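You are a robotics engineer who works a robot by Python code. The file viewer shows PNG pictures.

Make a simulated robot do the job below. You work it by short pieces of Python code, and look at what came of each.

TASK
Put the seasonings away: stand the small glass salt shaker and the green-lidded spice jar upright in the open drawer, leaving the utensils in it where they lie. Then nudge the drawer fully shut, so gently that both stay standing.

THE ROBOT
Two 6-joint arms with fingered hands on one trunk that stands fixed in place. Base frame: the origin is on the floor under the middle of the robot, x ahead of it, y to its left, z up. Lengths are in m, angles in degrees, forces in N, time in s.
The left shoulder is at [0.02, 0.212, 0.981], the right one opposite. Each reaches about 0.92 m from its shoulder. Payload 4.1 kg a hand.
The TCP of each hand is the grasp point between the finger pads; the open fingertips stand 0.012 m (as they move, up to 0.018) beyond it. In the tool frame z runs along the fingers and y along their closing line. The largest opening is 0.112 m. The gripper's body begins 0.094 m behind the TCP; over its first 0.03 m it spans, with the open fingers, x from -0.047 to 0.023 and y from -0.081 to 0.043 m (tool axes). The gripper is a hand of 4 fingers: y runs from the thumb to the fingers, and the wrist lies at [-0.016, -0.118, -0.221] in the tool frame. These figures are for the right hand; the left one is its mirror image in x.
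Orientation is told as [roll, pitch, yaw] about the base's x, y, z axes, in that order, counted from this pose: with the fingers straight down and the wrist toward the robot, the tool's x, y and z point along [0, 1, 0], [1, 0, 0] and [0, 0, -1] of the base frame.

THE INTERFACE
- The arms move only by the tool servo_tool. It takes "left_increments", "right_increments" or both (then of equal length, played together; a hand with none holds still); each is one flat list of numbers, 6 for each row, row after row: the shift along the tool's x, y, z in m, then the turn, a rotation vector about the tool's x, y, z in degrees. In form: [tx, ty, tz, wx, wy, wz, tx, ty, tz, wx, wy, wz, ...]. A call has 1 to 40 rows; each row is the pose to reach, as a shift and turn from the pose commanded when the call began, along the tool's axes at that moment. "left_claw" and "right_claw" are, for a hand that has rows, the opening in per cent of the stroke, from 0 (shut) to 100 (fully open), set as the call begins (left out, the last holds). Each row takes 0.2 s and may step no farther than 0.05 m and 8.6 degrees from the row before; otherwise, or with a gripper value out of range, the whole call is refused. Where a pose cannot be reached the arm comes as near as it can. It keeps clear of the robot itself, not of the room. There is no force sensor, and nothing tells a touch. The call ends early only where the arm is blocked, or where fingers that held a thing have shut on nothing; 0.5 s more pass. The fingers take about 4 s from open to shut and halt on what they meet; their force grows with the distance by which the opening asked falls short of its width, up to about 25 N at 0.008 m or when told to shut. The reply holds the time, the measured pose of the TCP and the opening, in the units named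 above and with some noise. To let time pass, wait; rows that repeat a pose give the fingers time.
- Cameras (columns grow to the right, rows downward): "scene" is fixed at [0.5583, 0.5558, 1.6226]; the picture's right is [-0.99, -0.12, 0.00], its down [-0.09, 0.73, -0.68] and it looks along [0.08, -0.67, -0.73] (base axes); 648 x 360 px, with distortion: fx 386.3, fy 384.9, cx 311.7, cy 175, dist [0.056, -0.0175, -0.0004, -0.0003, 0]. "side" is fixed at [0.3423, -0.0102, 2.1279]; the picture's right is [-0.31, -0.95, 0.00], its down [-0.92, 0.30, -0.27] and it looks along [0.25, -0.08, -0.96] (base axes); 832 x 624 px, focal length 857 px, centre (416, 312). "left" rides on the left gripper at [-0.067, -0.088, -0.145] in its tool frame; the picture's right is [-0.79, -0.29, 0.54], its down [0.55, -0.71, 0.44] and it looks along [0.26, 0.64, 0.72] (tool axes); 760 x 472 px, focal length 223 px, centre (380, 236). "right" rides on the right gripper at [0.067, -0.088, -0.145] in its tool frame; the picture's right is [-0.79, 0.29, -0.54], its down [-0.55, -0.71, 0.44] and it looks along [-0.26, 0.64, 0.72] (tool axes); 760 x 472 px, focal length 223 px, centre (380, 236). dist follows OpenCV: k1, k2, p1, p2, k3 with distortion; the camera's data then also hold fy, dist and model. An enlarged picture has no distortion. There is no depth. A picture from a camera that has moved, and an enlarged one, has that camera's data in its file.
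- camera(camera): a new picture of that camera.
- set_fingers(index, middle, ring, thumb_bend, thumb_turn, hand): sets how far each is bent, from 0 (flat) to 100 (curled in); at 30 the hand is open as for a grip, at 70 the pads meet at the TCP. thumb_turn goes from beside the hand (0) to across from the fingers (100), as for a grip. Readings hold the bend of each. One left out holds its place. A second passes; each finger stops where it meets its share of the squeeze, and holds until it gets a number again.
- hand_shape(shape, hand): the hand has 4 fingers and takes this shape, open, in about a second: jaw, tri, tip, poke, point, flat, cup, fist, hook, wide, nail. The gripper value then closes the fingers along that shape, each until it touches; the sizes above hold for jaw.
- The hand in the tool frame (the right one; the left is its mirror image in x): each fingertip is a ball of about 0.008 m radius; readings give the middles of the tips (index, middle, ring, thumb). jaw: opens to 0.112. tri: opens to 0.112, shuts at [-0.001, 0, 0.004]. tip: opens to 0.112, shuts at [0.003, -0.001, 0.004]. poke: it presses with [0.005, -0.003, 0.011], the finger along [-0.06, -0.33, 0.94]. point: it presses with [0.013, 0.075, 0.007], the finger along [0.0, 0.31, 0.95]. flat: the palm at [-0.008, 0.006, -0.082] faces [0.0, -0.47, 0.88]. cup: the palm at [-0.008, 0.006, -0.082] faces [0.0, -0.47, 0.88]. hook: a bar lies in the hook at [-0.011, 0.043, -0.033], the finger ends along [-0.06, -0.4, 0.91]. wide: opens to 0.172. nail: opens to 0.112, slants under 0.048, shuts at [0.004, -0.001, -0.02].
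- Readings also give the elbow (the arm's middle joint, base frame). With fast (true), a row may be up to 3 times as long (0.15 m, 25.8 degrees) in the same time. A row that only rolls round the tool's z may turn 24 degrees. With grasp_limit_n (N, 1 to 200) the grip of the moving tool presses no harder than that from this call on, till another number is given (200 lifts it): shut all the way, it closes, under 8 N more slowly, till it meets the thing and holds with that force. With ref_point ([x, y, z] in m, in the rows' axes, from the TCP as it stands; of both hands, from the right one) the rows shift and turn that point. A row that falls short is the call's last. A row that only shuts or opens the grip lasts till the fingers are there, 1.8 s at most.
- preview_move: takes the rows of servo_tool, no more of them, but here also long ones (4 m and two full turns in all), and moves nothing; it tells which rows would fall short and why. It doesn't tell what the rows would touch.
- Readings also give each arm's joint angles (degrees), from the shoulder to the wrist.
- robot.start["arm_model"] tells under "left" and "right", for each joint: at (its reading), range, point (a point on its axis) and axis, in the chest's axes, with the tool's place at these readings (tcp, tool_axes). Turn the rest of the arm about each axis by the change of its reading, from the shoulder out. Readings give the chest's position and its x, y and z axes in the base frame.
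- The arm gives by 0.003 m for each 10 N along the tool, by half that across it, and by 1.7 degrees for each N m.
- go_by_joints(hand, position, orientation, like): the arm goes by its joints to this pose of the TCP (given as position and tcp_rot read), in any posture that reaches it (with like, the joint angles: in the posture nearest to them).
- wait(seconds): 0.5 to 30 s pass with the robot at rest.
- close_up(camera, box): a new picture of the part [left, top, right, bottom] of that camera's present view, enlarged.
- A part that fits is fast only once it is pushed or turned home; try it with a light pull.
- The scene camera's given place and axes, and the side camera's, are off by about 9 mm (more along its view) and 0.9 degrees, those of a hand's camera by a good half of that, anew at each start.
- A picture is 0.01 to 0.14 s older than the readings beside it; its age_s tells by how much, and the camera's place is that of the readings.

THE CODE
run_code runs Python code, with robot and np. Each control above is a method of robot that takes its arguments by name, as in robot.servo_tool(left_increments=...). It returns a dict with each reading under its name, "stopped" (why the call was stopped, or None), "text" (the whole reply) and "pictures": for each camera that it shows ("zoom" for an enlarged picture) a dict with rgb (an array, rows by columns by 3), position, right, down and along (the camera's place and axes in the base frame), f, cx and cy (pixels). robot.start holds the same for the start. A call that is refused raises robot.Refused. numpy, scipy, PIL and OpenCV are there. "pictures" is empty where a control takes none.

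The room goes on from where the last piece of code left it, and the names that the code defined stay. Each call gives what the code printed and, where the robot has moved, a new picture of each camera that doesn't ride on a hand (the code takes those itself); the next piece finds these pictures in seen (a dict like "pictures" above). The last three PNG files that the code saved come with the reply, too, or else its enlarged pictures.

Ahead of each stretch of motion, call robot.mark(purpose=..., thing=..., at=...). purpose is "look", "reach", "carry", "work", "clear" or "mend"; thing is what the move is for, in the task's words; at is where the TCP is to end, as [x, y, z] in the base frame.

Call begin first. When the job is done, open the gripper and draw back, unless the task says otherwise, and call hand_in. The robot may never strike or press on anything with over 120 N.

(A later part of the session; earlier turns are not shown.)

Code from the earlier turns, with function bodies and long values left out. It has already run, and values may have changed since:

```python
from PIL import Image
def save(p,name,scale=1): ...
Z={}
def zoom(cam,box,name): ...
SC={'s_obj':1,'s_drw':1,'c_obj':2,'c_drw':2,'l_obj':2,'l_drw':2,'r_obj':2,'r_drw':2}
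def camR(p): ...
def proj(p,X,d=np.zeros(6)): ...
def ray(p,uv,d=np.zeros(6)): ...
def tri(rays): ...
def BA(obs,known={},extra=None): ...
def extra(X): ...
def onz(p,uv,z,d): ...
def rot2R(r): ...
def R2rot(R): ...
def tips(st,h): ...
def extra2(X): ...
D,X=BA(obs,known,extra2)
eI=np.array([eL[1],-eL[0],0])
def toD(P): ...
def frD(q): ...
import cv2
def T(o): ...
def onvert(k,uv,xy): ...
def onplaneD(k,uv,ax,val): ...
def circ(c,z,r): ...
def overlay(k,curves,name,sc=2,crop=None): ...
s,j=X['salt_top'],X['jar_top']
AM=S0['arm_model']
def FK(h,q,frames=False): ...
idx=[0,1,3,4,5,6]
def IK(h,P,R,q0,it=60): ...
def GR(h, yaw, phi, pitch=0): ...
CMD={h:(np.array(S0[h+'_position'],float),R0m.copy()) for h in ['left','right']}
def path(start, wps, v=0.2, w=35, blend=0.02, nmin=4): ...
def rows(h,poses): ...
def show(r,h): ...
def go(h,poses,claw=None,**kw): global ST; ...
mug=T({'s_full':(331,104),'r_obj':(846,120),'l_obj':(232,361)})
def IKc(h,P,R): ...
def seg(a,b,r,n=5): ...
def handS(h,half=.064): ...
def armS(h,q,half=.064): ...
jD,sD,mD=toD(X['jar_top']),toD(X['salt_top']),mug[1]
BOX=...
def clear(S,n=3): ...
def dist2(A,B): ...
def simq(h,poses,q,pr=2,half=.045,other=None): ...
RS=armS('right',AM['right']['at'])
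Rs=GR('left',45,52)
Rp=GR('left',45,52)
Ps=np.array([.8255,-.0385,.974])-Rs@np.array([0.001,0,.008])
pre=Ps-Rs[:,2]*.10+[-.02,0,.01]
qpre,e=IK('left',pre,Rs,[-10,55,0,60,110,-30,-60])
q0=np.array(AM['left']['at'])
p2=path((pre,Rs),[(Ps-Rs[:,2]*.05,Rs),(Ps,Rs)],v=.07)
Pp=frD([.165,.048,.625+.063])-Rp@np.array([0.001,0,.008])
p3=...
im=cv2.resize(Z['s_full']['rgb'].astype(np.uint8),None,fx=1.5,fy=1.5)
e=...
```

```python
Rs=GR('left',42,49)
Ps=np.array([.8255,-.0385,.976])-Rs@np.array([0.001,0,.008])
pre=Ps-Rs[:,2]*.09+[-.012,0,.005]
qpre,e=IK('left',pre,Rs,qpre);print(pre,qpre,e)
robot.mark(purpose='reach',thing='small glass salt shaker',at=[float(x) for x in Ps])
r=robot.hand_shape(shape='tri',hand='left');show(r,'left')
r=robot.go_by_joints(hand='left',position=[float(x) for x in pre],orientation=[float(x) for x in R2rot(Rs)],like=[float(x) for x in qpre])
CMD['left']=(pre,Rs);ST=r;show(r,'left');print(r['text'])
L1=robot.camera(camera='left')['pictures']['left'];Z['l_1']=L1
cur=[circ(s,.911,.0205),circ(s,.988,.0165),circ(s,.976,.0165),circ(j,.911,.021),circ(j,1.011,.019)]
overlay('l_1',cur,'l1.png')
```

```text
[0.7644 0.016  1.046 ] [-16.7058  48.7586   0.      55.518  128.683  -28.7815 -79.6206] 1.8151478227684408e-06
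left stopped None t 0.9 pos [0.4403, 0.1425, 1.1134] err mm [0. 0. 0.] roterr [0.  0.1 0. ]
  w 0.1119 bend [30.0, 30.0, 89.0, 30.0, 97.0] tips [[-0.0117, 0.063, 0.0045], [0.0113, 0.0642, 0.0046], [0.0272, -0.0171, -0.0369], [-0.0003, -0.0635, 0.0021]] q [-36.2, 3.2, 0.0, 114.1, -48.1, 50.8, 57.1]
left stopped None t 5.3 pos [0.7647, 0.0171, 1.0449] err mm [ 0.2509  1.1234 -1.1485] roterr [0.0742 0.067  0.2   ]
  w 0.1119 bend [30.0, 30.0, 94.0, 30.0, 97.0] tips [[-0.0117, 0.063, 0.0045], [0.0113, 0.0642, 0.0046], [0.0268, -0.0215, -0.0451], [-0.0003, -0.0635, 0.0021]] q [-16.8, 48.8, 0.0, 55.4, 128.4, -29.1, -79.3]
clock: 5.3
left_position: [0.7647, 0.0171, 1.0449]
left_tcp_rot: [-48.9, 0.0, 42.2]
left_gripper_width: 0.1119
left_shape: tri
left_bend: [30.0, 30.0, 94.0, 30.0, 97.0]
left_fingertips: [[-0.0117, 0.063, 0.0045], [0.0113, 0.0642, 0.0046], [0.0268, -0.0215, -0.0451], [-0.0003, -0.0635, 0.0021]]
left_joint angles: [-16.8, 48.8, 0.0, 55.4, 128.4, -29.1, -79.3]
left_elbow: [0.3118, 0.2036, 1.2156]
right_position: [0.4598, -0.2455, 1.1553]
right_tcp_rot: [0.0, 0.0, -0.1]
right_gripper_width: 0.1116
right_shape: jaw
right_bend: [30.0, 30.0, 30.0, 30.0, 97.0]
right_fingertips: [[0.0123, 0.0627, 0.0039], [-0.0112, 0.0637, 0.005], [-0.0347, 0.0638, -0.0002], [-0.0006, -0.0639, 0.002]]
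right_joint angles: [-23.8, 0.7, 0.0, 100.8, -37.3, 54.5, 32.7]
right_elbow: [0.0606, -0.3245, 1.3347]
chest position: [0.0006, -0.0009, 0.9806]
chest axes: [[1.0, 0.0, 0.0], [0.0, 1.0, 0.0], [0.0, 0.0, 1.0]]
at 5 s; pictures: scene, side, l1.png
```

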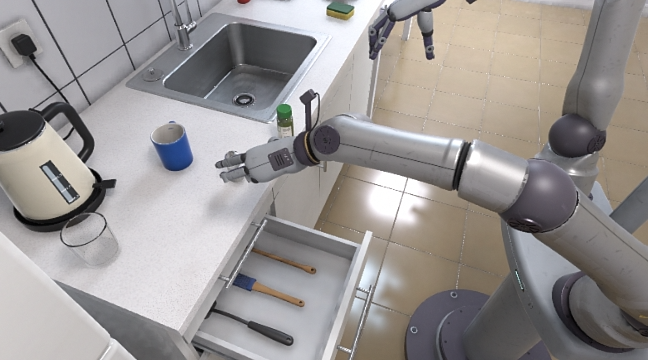

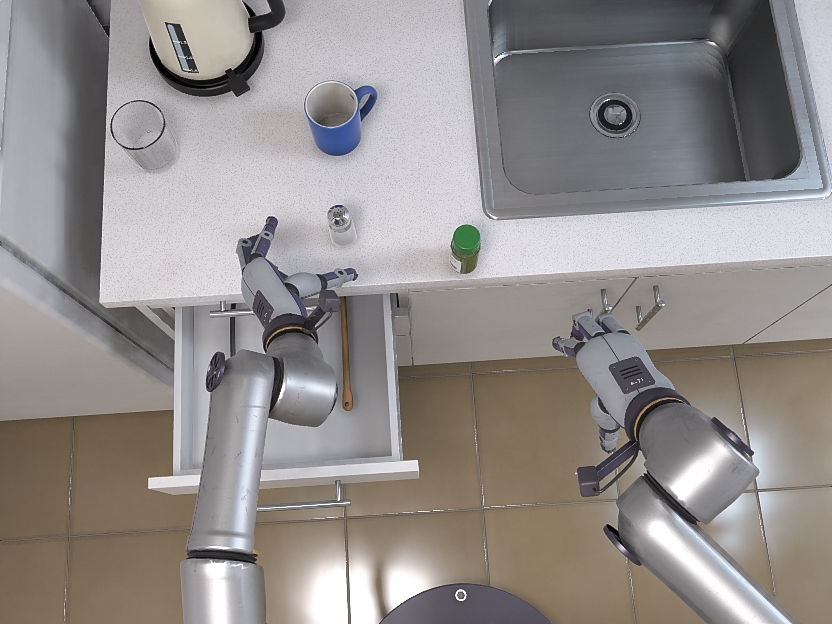

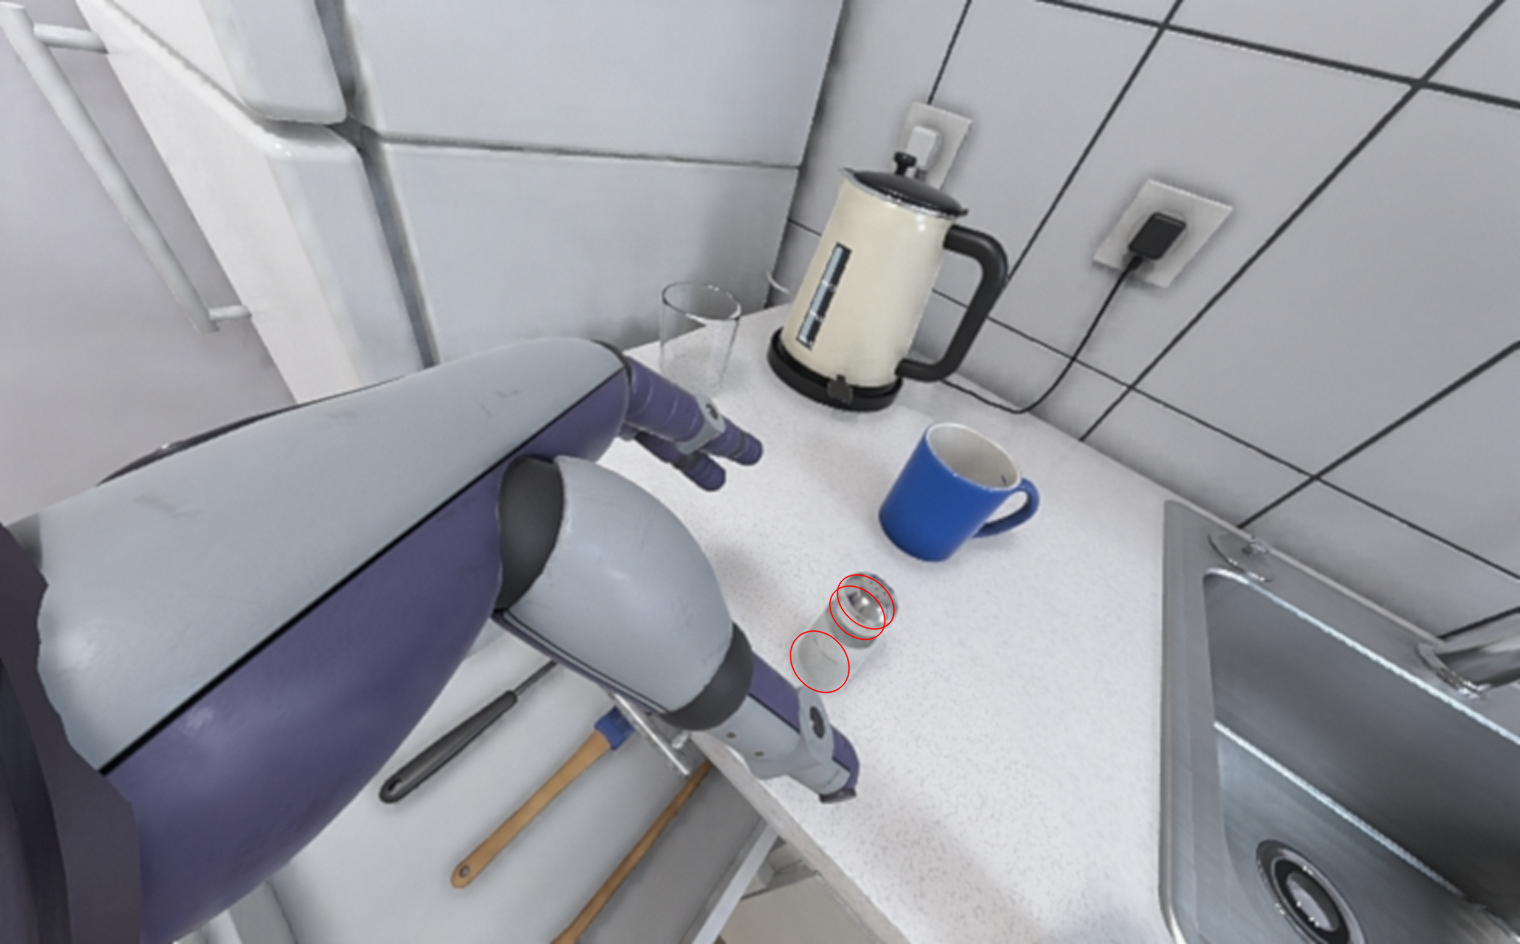

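```python
p2=path(CMD['left'],[(Ps-Rs[:,2]*.045,Rs),(Ps,Rs)],v=.07,blend=.01)
r=go('left',p2,claw=52)
def zoomat(cam,P,hw,name,sc=2):
    p=robot.camera(camera=cam)['pictures'][cam];uv=proj(p,P,D[name[0]]);H,W=p['rgb'].shape[:2];hh=hw*H/W
    u=np.clip(uv[0],hw,W-hw);v=np.clip(uv[1],hh,H-hh)
    z=robot.close_up(camera=cam,box=[int(u-hw),int(v-hh),int(u+hw),int(v+hh)])['pictures']['zoom'];Z[name]=z;SC[name]=sc;return z
zoomat('left',Ps,110,'l_2');overlay('l_2',cur,'l2.png')
zoomat('side',Ps,70,'s_2');overlay('s_2',cur,'s2.png',1.5)
print(tips(r,'left'))
```

```text
left stopped None t 7.9 pos [0.8224, -0.0343, 0.9807] err mm [ 0.501   0.2007 -1.3032] roterr [0.0742 0.067  0.2   ]
  w 0.0571 bend [49.0, 50.0, 94.0, 50.0, 100.0] tips [[-0.009, 0.0371, 0.0049], [0.0112, 0.0359, 0.0034], [0.0276, -0.0213, -0.0459], [-0.0001, -0.0377, 0.0044]] q [-17.0, 67.9, 0.0, 30.3, 135.6, -33.2, -87.7]
[[ 0.8563 -0.0165  0.9843]
 [ 0.8458 -0.0066  0.97  ]
 [ 0.7712 -0.0095  0.9901]
 [ 0.7967 -0.0621  0.9779]]
at 8 s; pictures: scene, side, l2.png, s2.png
```

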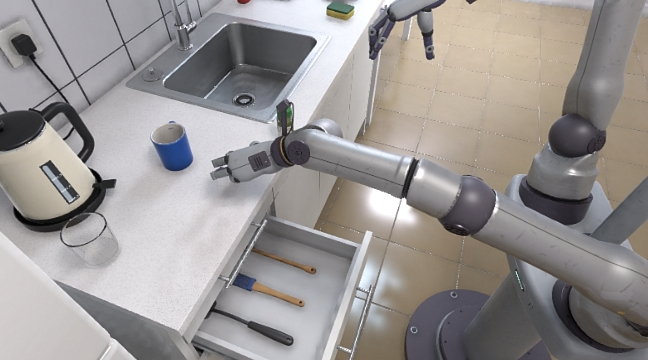

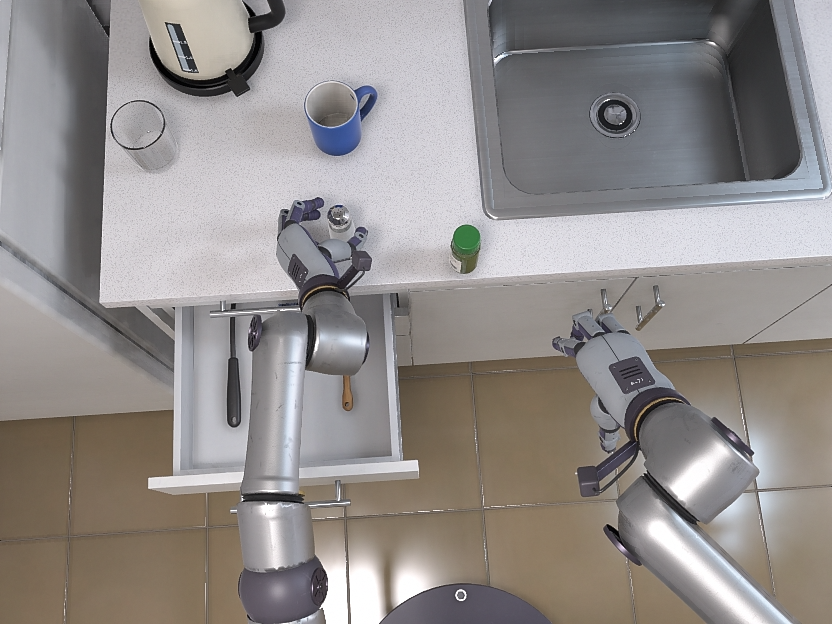

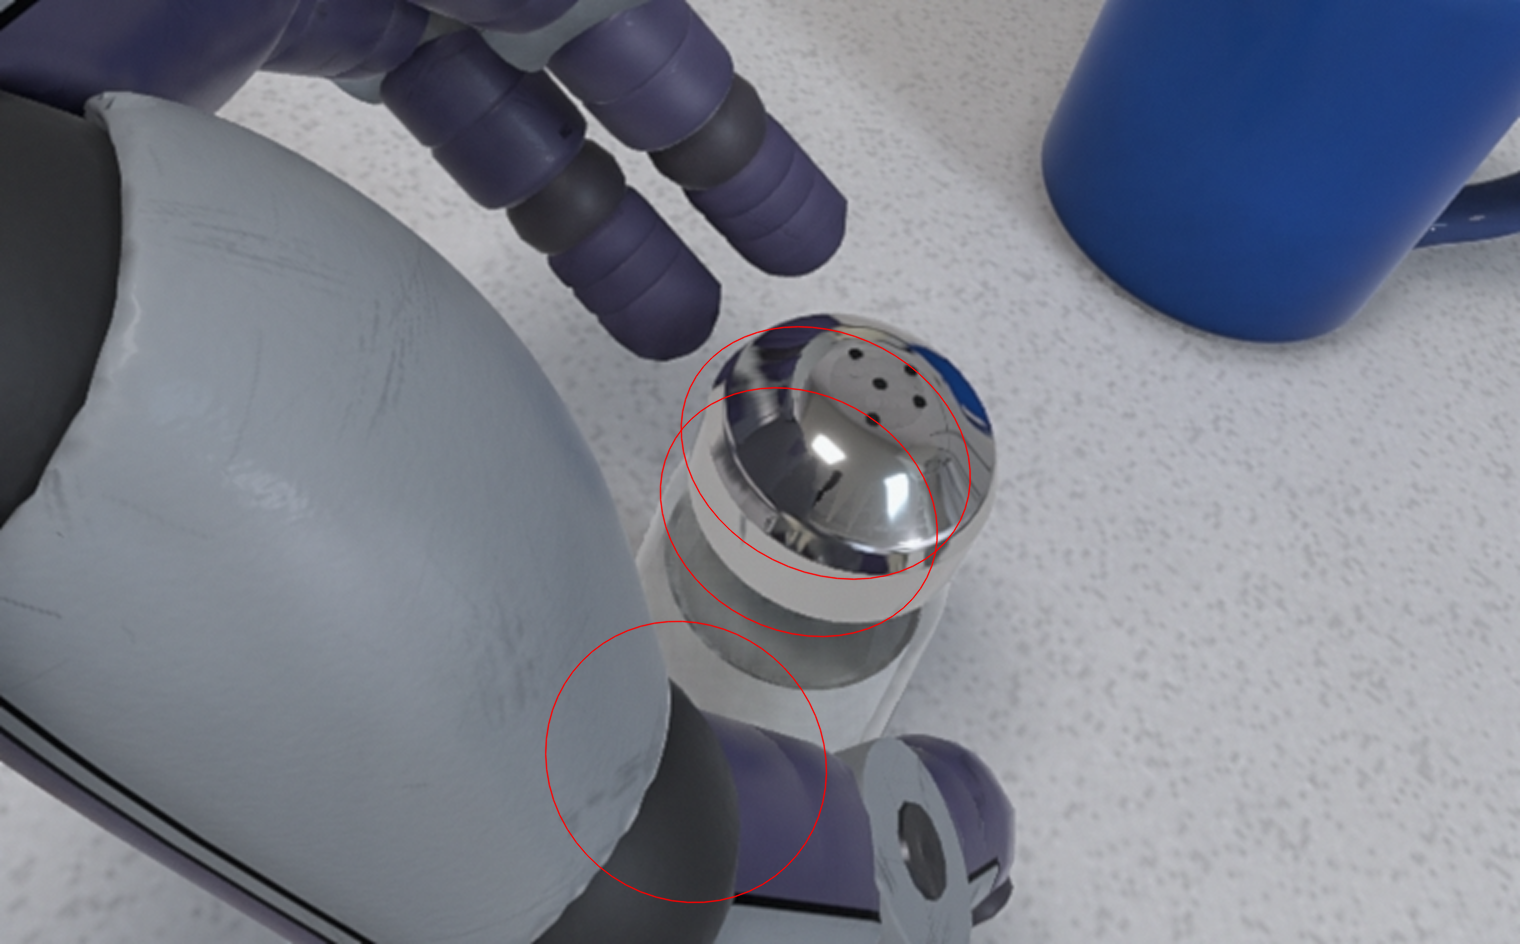

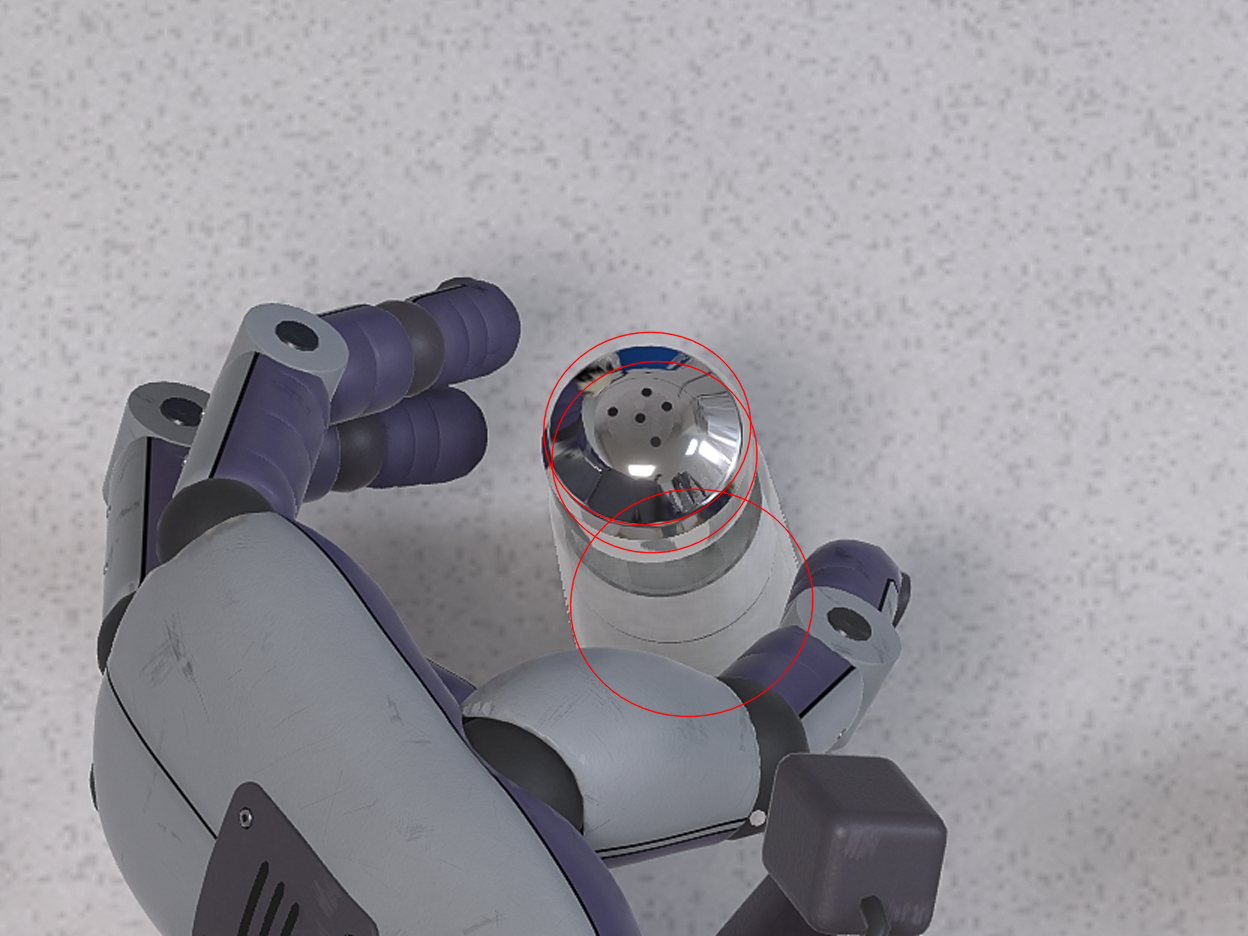

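```python
SC['s_2']=1.5;SC['r_salt']=2;SC['l_salt']=2
print(T({'l_2':(879,383),'s_2':(640,418)}))
print(T({'l_2':(879,383),'s_2':(640,418),'r_salt':(864,163),'l_salt':(610,141)}))
print(T({'l_2':(785,215),'s_2':(472,328)}),T({'l_2':(660,300),'s_2':(438,437)}),T({'l_2':(925,825),'s_2':(848,592)}))
print('cap centre',onz(Z['s_2'],np.array([646,442])/1.5,.987,D['s']),onz(Z['l_2'],np.array([853,446])/2,.987,D['l']),T({'l_2':(853,446),'s_2':(646,442)}))
print(Rs)
```

```text
(array([ 0.8196, -0.0401,  1.0075]), array([ 0.32  , -0.129 ,  1.0075]), array([1.8192, 1.8192]))
(array([ 0.8252, -0.0392,  0.9978]), array([ 0.3252, -0.1269,  0.9978]), array([3.4145, 1.7517, 0.7416, 1.2311]))
(array([ 0.85  , -0.0194,  0.9914]), array([ 0.3445, -0.1015,  0.9914]), array([2.0113, 2.0113])) (array([ 0.8412, -0.0092,  0.9757]), array([ 0.3335, -0.0939,  0.9757]), array([2.5209, 2.5209])) (array([ 0.7796, -0.061 ,  1.0115]), array([ 0.2863, -0.1591,  1.0115]), array([0.3311, 0.3311]))
cap centre [ 0.8238 -0.0385  0.987 ] [ 0.828  -0.0418  0.987 ] (array([ 0.8204, -0.0402,  0.9958]), array([ 0.3209, -0.129 ,  0.9958]), array([1.9622, 1.9622]))
[[-0.439   0.7431  0.505 ]
 [ 0.4875  0.6691 -0.5609]
 [-0.7547  0.     -0.6561]]
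at 8 s; pictures: none, as the robot has not moved
```

```python
Pg=Ps+np.array([.669,-.743,0])*.0035+[0,0,-.002]
r=go('left',[((Ps+2*Pg)/3,Rs),(Pg,Rs)]+[(Pg,Rs)]*7,claw=0,grasp_limit_n=7.5)
zoomat('left',Pg,110,'l_3');overlay('l_3',cur,'l3.png')
zoomat('side',Ps,70,'s_3');overlay('s_3',cur,'s3.png',1.5)
print(tips(r,'left'))
```

```text
left stopped None t 10.1 pos [0.8234, -0.0371, 0.9799] err mm [-0.8405  0.0012 -0.1032] roterr [ 0.1412 -0.0072  0.2001]
  w 0.0284 bend [61.0, 60.0, 100.0, 59.0, 100.0] tips [[-0.0081, 0.0199, 0.0037], [0.0109, 0.0216, 0.0042], [0.0274, -0.0239, -0.0576], [0.0001, -0.0242, 0.0032]] q [-17.0, 69.0, 0.0, 28.5, 136.3, -33.8, -88.6]
[[ 0.8436 -0.0297  0.9836]
 [ 0.8367 -0.0196  0.969 ]
 [ 0.7644 -0.0077  0.9971]
 [ 0.8071 -0.0551  0.9777]]
at 10 s; pictures: scene, side, l3.png, s3.png
```

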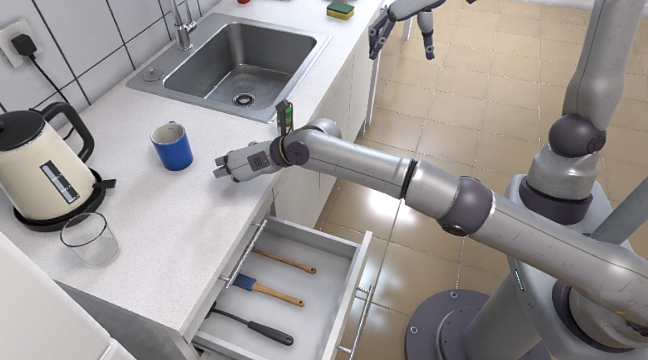

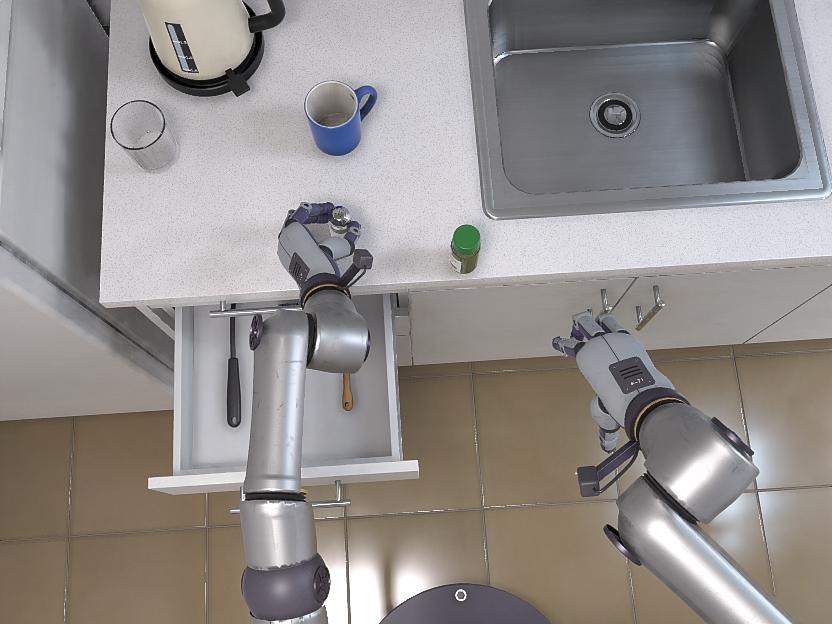

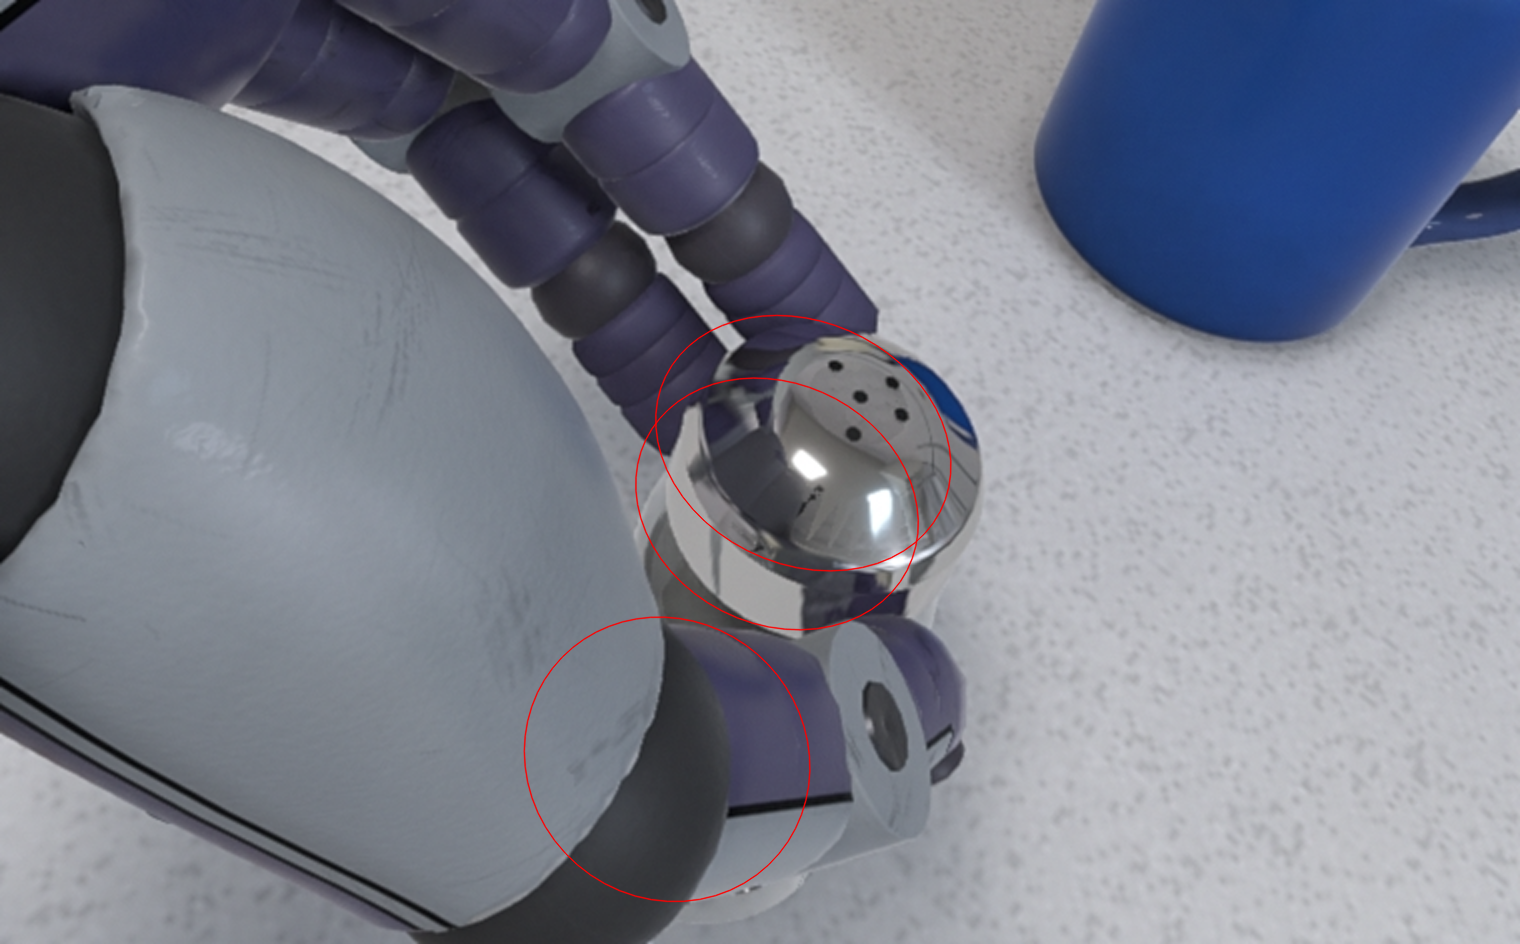

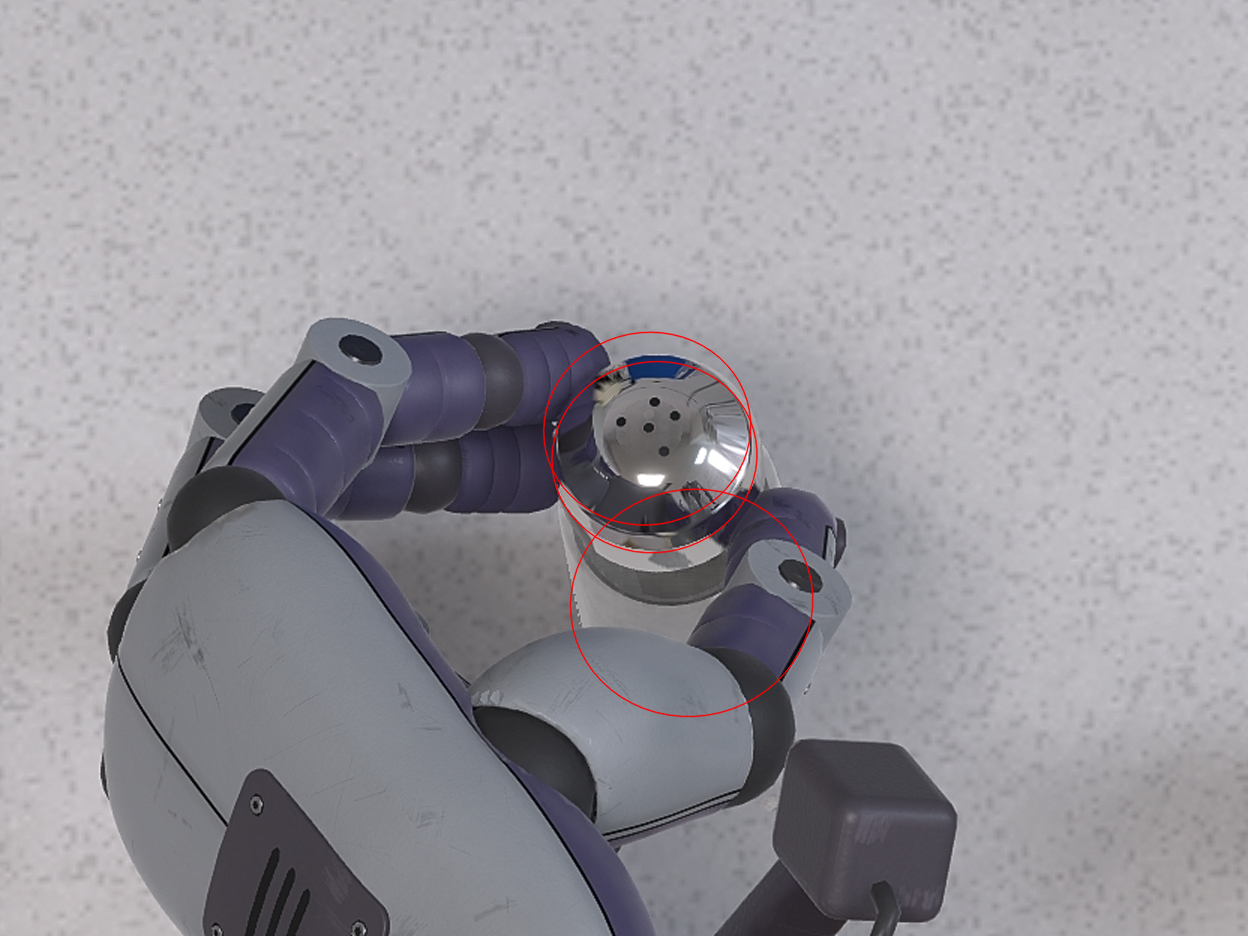

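```python
Rp=GR('left',27,49)
offS=Rs.T@(np.array([.825,-.0398,.911])-Pg)   # shaker base in tool frame
upS=Rs.T@np.array([0,0,1.])
Pp=frD([.183,.047,.625])-Rp@offS
robot.mark(purpose='carry',thing='small glass salt shaker',at=[float(x) for x in Pp])
r=go('left',path(CMD['left'],[(Pg+[-.003,0,.02],Rs),(Pg+[-.018,.012,.04],Rs)],v=.08,blend=.008))
Ra=GR('left',47,49)
p3=path(CMD['left'],[(frD([.155,0.02,1.02]),Ra),(frD([.155,.048,.86]),GR('left',42,49)),(Pp+[0,0,.04],Rp)],v=.15,blend=.025)
q=simq('left',p3+[(Pp,Rp)],r['left_joint angles'],half=.025)
print(robot.preview_move(left_increments=rows('left',p3+[(Pp,Rp)]))['text'])
def heldcur(h,off,up,spec):
    P,R=CMD[h];b=P+R@off;u=R@up;a=np.cross(u,[1,0,0]);a/=np.linalg.norm(a);c=np.cross(u,a);t=np.linspace(0,2*np.pi,60)[:,None]
    return [b+u*z+rr*(np.cos(t)*a+np.sin(t)*c) for z,rr in spec]
specS=[(0,.0205),(.065,.016),(.077,.016)]
zoomat('left',CMD['left'][0],110,'l_4');overlay('l_4',heldcur('left',offS,upS,specS),'l4.png',1.5)
zoomat('right',CMD['left'][0]-[0,0,.03],70,'r_4');overlay('r_4',heldcur('left',offS,upS,specS),'r4.png',1.5)
```

```text
left stopped None t 11.7 pos [0.806, -0.0242, 1.0194] err mm [-0.2405  0.9012 -0.6032] roterr [ 0.1412 -0.0072  0.2001]
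  w 0.0284 bend [61.0, 60.0, 100.0, 59.0, 100.0] tips [[-0.0081, 0.0199, 0.0037], [0.0109, 0.0216, 0.0042], [0.0263, -0.0245, -0.0615], [0.0001, -0.0242, 0.0032]] q [-17.7, 61.6, 0.0, 36.4, 135.1, -33.8, -87.0]
0 [ 0.2992 -0.1138  1.02  ] [-18.  60.  39. 134. -33. -86.] 0.0 [(9, 'salt'), (68, 'counter'), (79, 'cab')] 
2 [ 0.2694 -0.0861  1.02  ] [-16.  53.  52. 127. -29. -77.] 0.0 [(37, 'salt'), (68, 'counter'), (80, 'cab')] 
4 [ 0.2268 -0.0466  1.02  ] [-14.  44.  66. 117. -25. -67.] 0.0 [(71, 'counter'), (88, 'salt'), (96, 'cab')] 
6 [ 0.1846 -0.0074  1.0194] [-11.  37.  77. 109. -22. -59.] 0.0 [(90, 'counter'), (124, 'cab'), (144, 'salt')] 
8 [0.1575 0.0214 0.9986] [ -9.  34.  84.  97. -19. -47.] 0.0001 [(93, 'counter'), (129, 'cab'), (165, 'tophandle')] 
10 [0.155  0.0332 0.9448] [ -7.  38.  88.  74. -17. -24.] 0.0 [(62, 'counter'), (101, 'cab'), (121, 'tophandle')] 
12 [0.1554 0.0429 0.8875] [ -6.  43.  92.  45. -20.   4.] 0.0001 [(51, 'counter'), (79, 'tophandle'), (89, 'cab')] 
14 [0.1617 0.0482 0.8305] [ -4.  50.  95.  20. -24.  25.] 0.0 [(41, 'tophandle'), (55, 'counter'), (82, 'cab')] 
16 [0.1737 0.0492 0.7737] [  1.  58.  92.  -2. -26.  40.] 0.0 [(28, 'tophandle'), (69, 'cab'), (71, 'counter')] 
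18 [0.1815 0.0497 0.7378] [  4.  63.  89. -14. -27.  47.] 0.0 [(29, 'tophandle'), (48, 'wallL'), (55, 'floor')] 
20 [0.1823 0.0497 0.694 ] [  5.  68.  86. -17. -29.  48.] 0.0 [(11, 'floor'), (20, 'front'), (24, 'wallL')] 
every row is in reach
left fingertips at the last pose, as now bent (base frame): [[0.751, 0.169, 0.697], [0.747, 0.181, 0.683], [0.679, 0.213, 0.714], [0.709, 0.154, 0.692]]
at 12 s; pictures: scene, side, l4.png, r4.png
```

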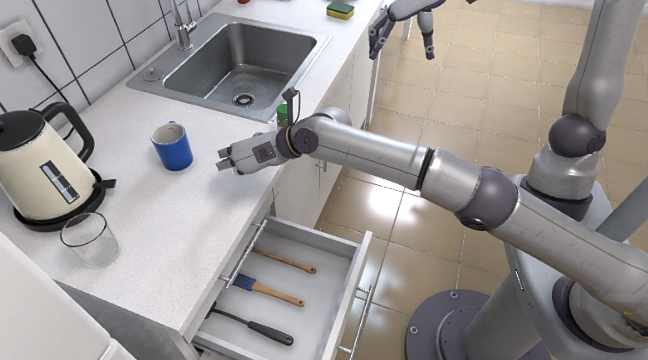

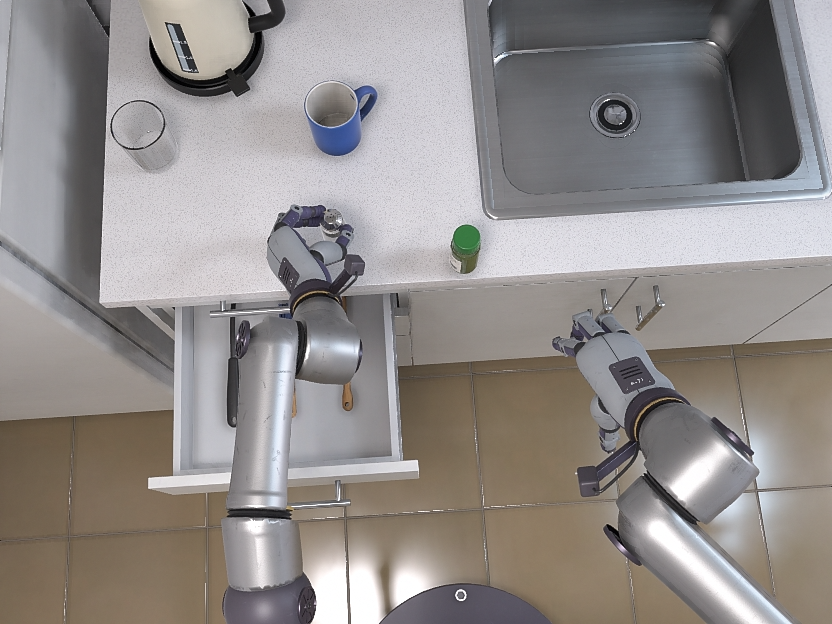

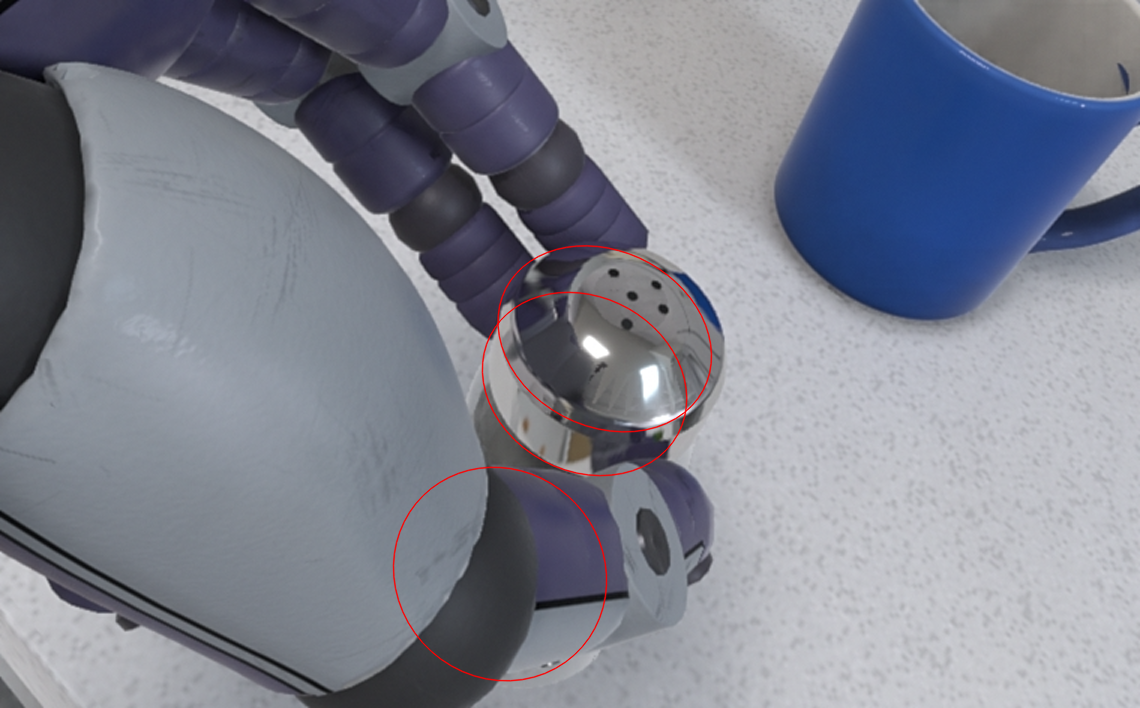

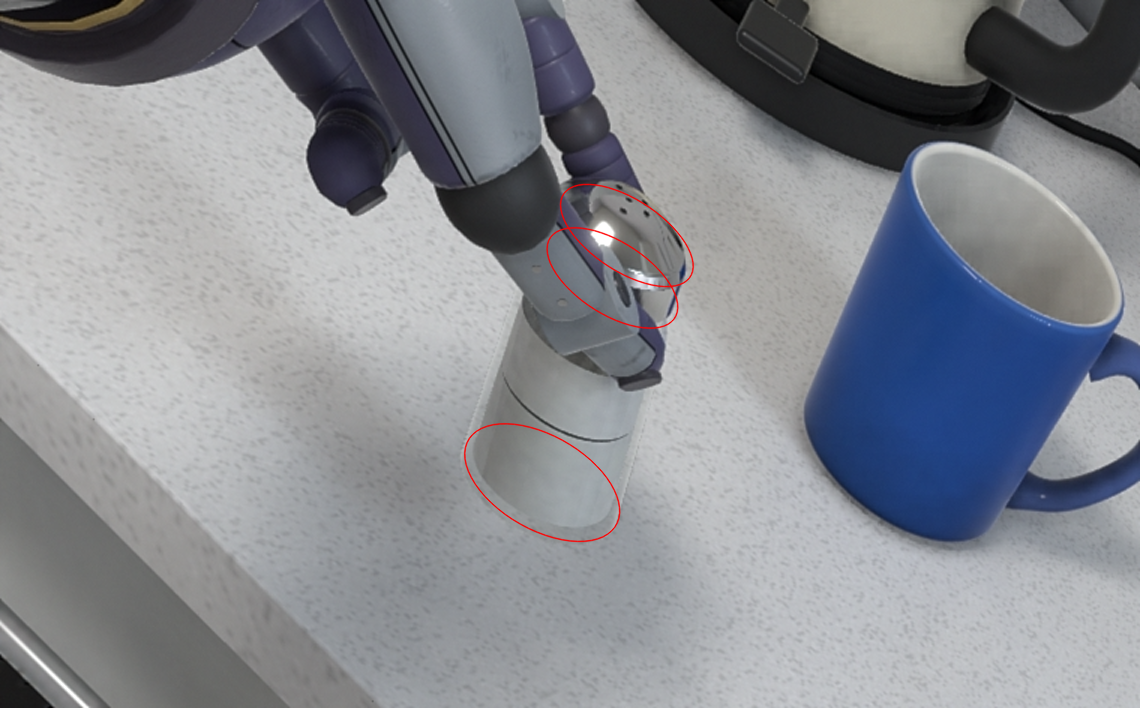

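```python
p3=path(CMD['left'],[(frD([.155,0.02,1.02]),GR('left',51,49)),(frD([.155,.048,.86]),GR('left',44,49)),(Pp+[0,0,.03],Rp)],v=.15,blend=.025)
print(robot.preview_move(left_increments=rows('left',p3))['text'])
r=go('left',p3)
hc=heldcur('left',offS,upS,specS)+[circ(frD([.183,.047,.625]),.625,.0205)]
zoomat('left',CMD['left'][0]-[0,0,.05],190,'l_5');overlay('l_5',hc,'l5.png',2)
zoomat('right',CMD['left'][0]-[0.06,0,.03],130,'r_5');overlay('r_5',hc,'r5.png',2)
zoomat('scene',CMD['left'][0]-[0.06,0,.02],110,'c_5');overlay('c_5',hc,'c5.png',2)
```

```text
every row is in reach
left fingertips at the last pose, as now bent (base frame): [[0.751, 0.169, 0.727], [0.747, 0.181, 0.713], [0.679, 0.213, 0.744], [0.709, 0.154, 0.722]]
left stopped None t 16.1 pos [0.73, 0.1678, 0.7241] err mm [0.4649 0.9675 0.0968] roterr [ 0.0874  0.269  -0.0003]
  w 0.0284 bend [61.0, 60.0, 100.0, 59.0, 100.0] tips [[-0.0081, 0.0199, 0.0037], [0.0109, 0.0216, 0.0042], [0.0263, -0.0245, -0.0615], [0.0001, -0.0242, 0.0032]] q [4.1, 64.2, 0.0, 87.8, -15.8, -26.7, 47.7]
at 16 s; pictures: scene, side, l5.png, r5.png, c5.png
```

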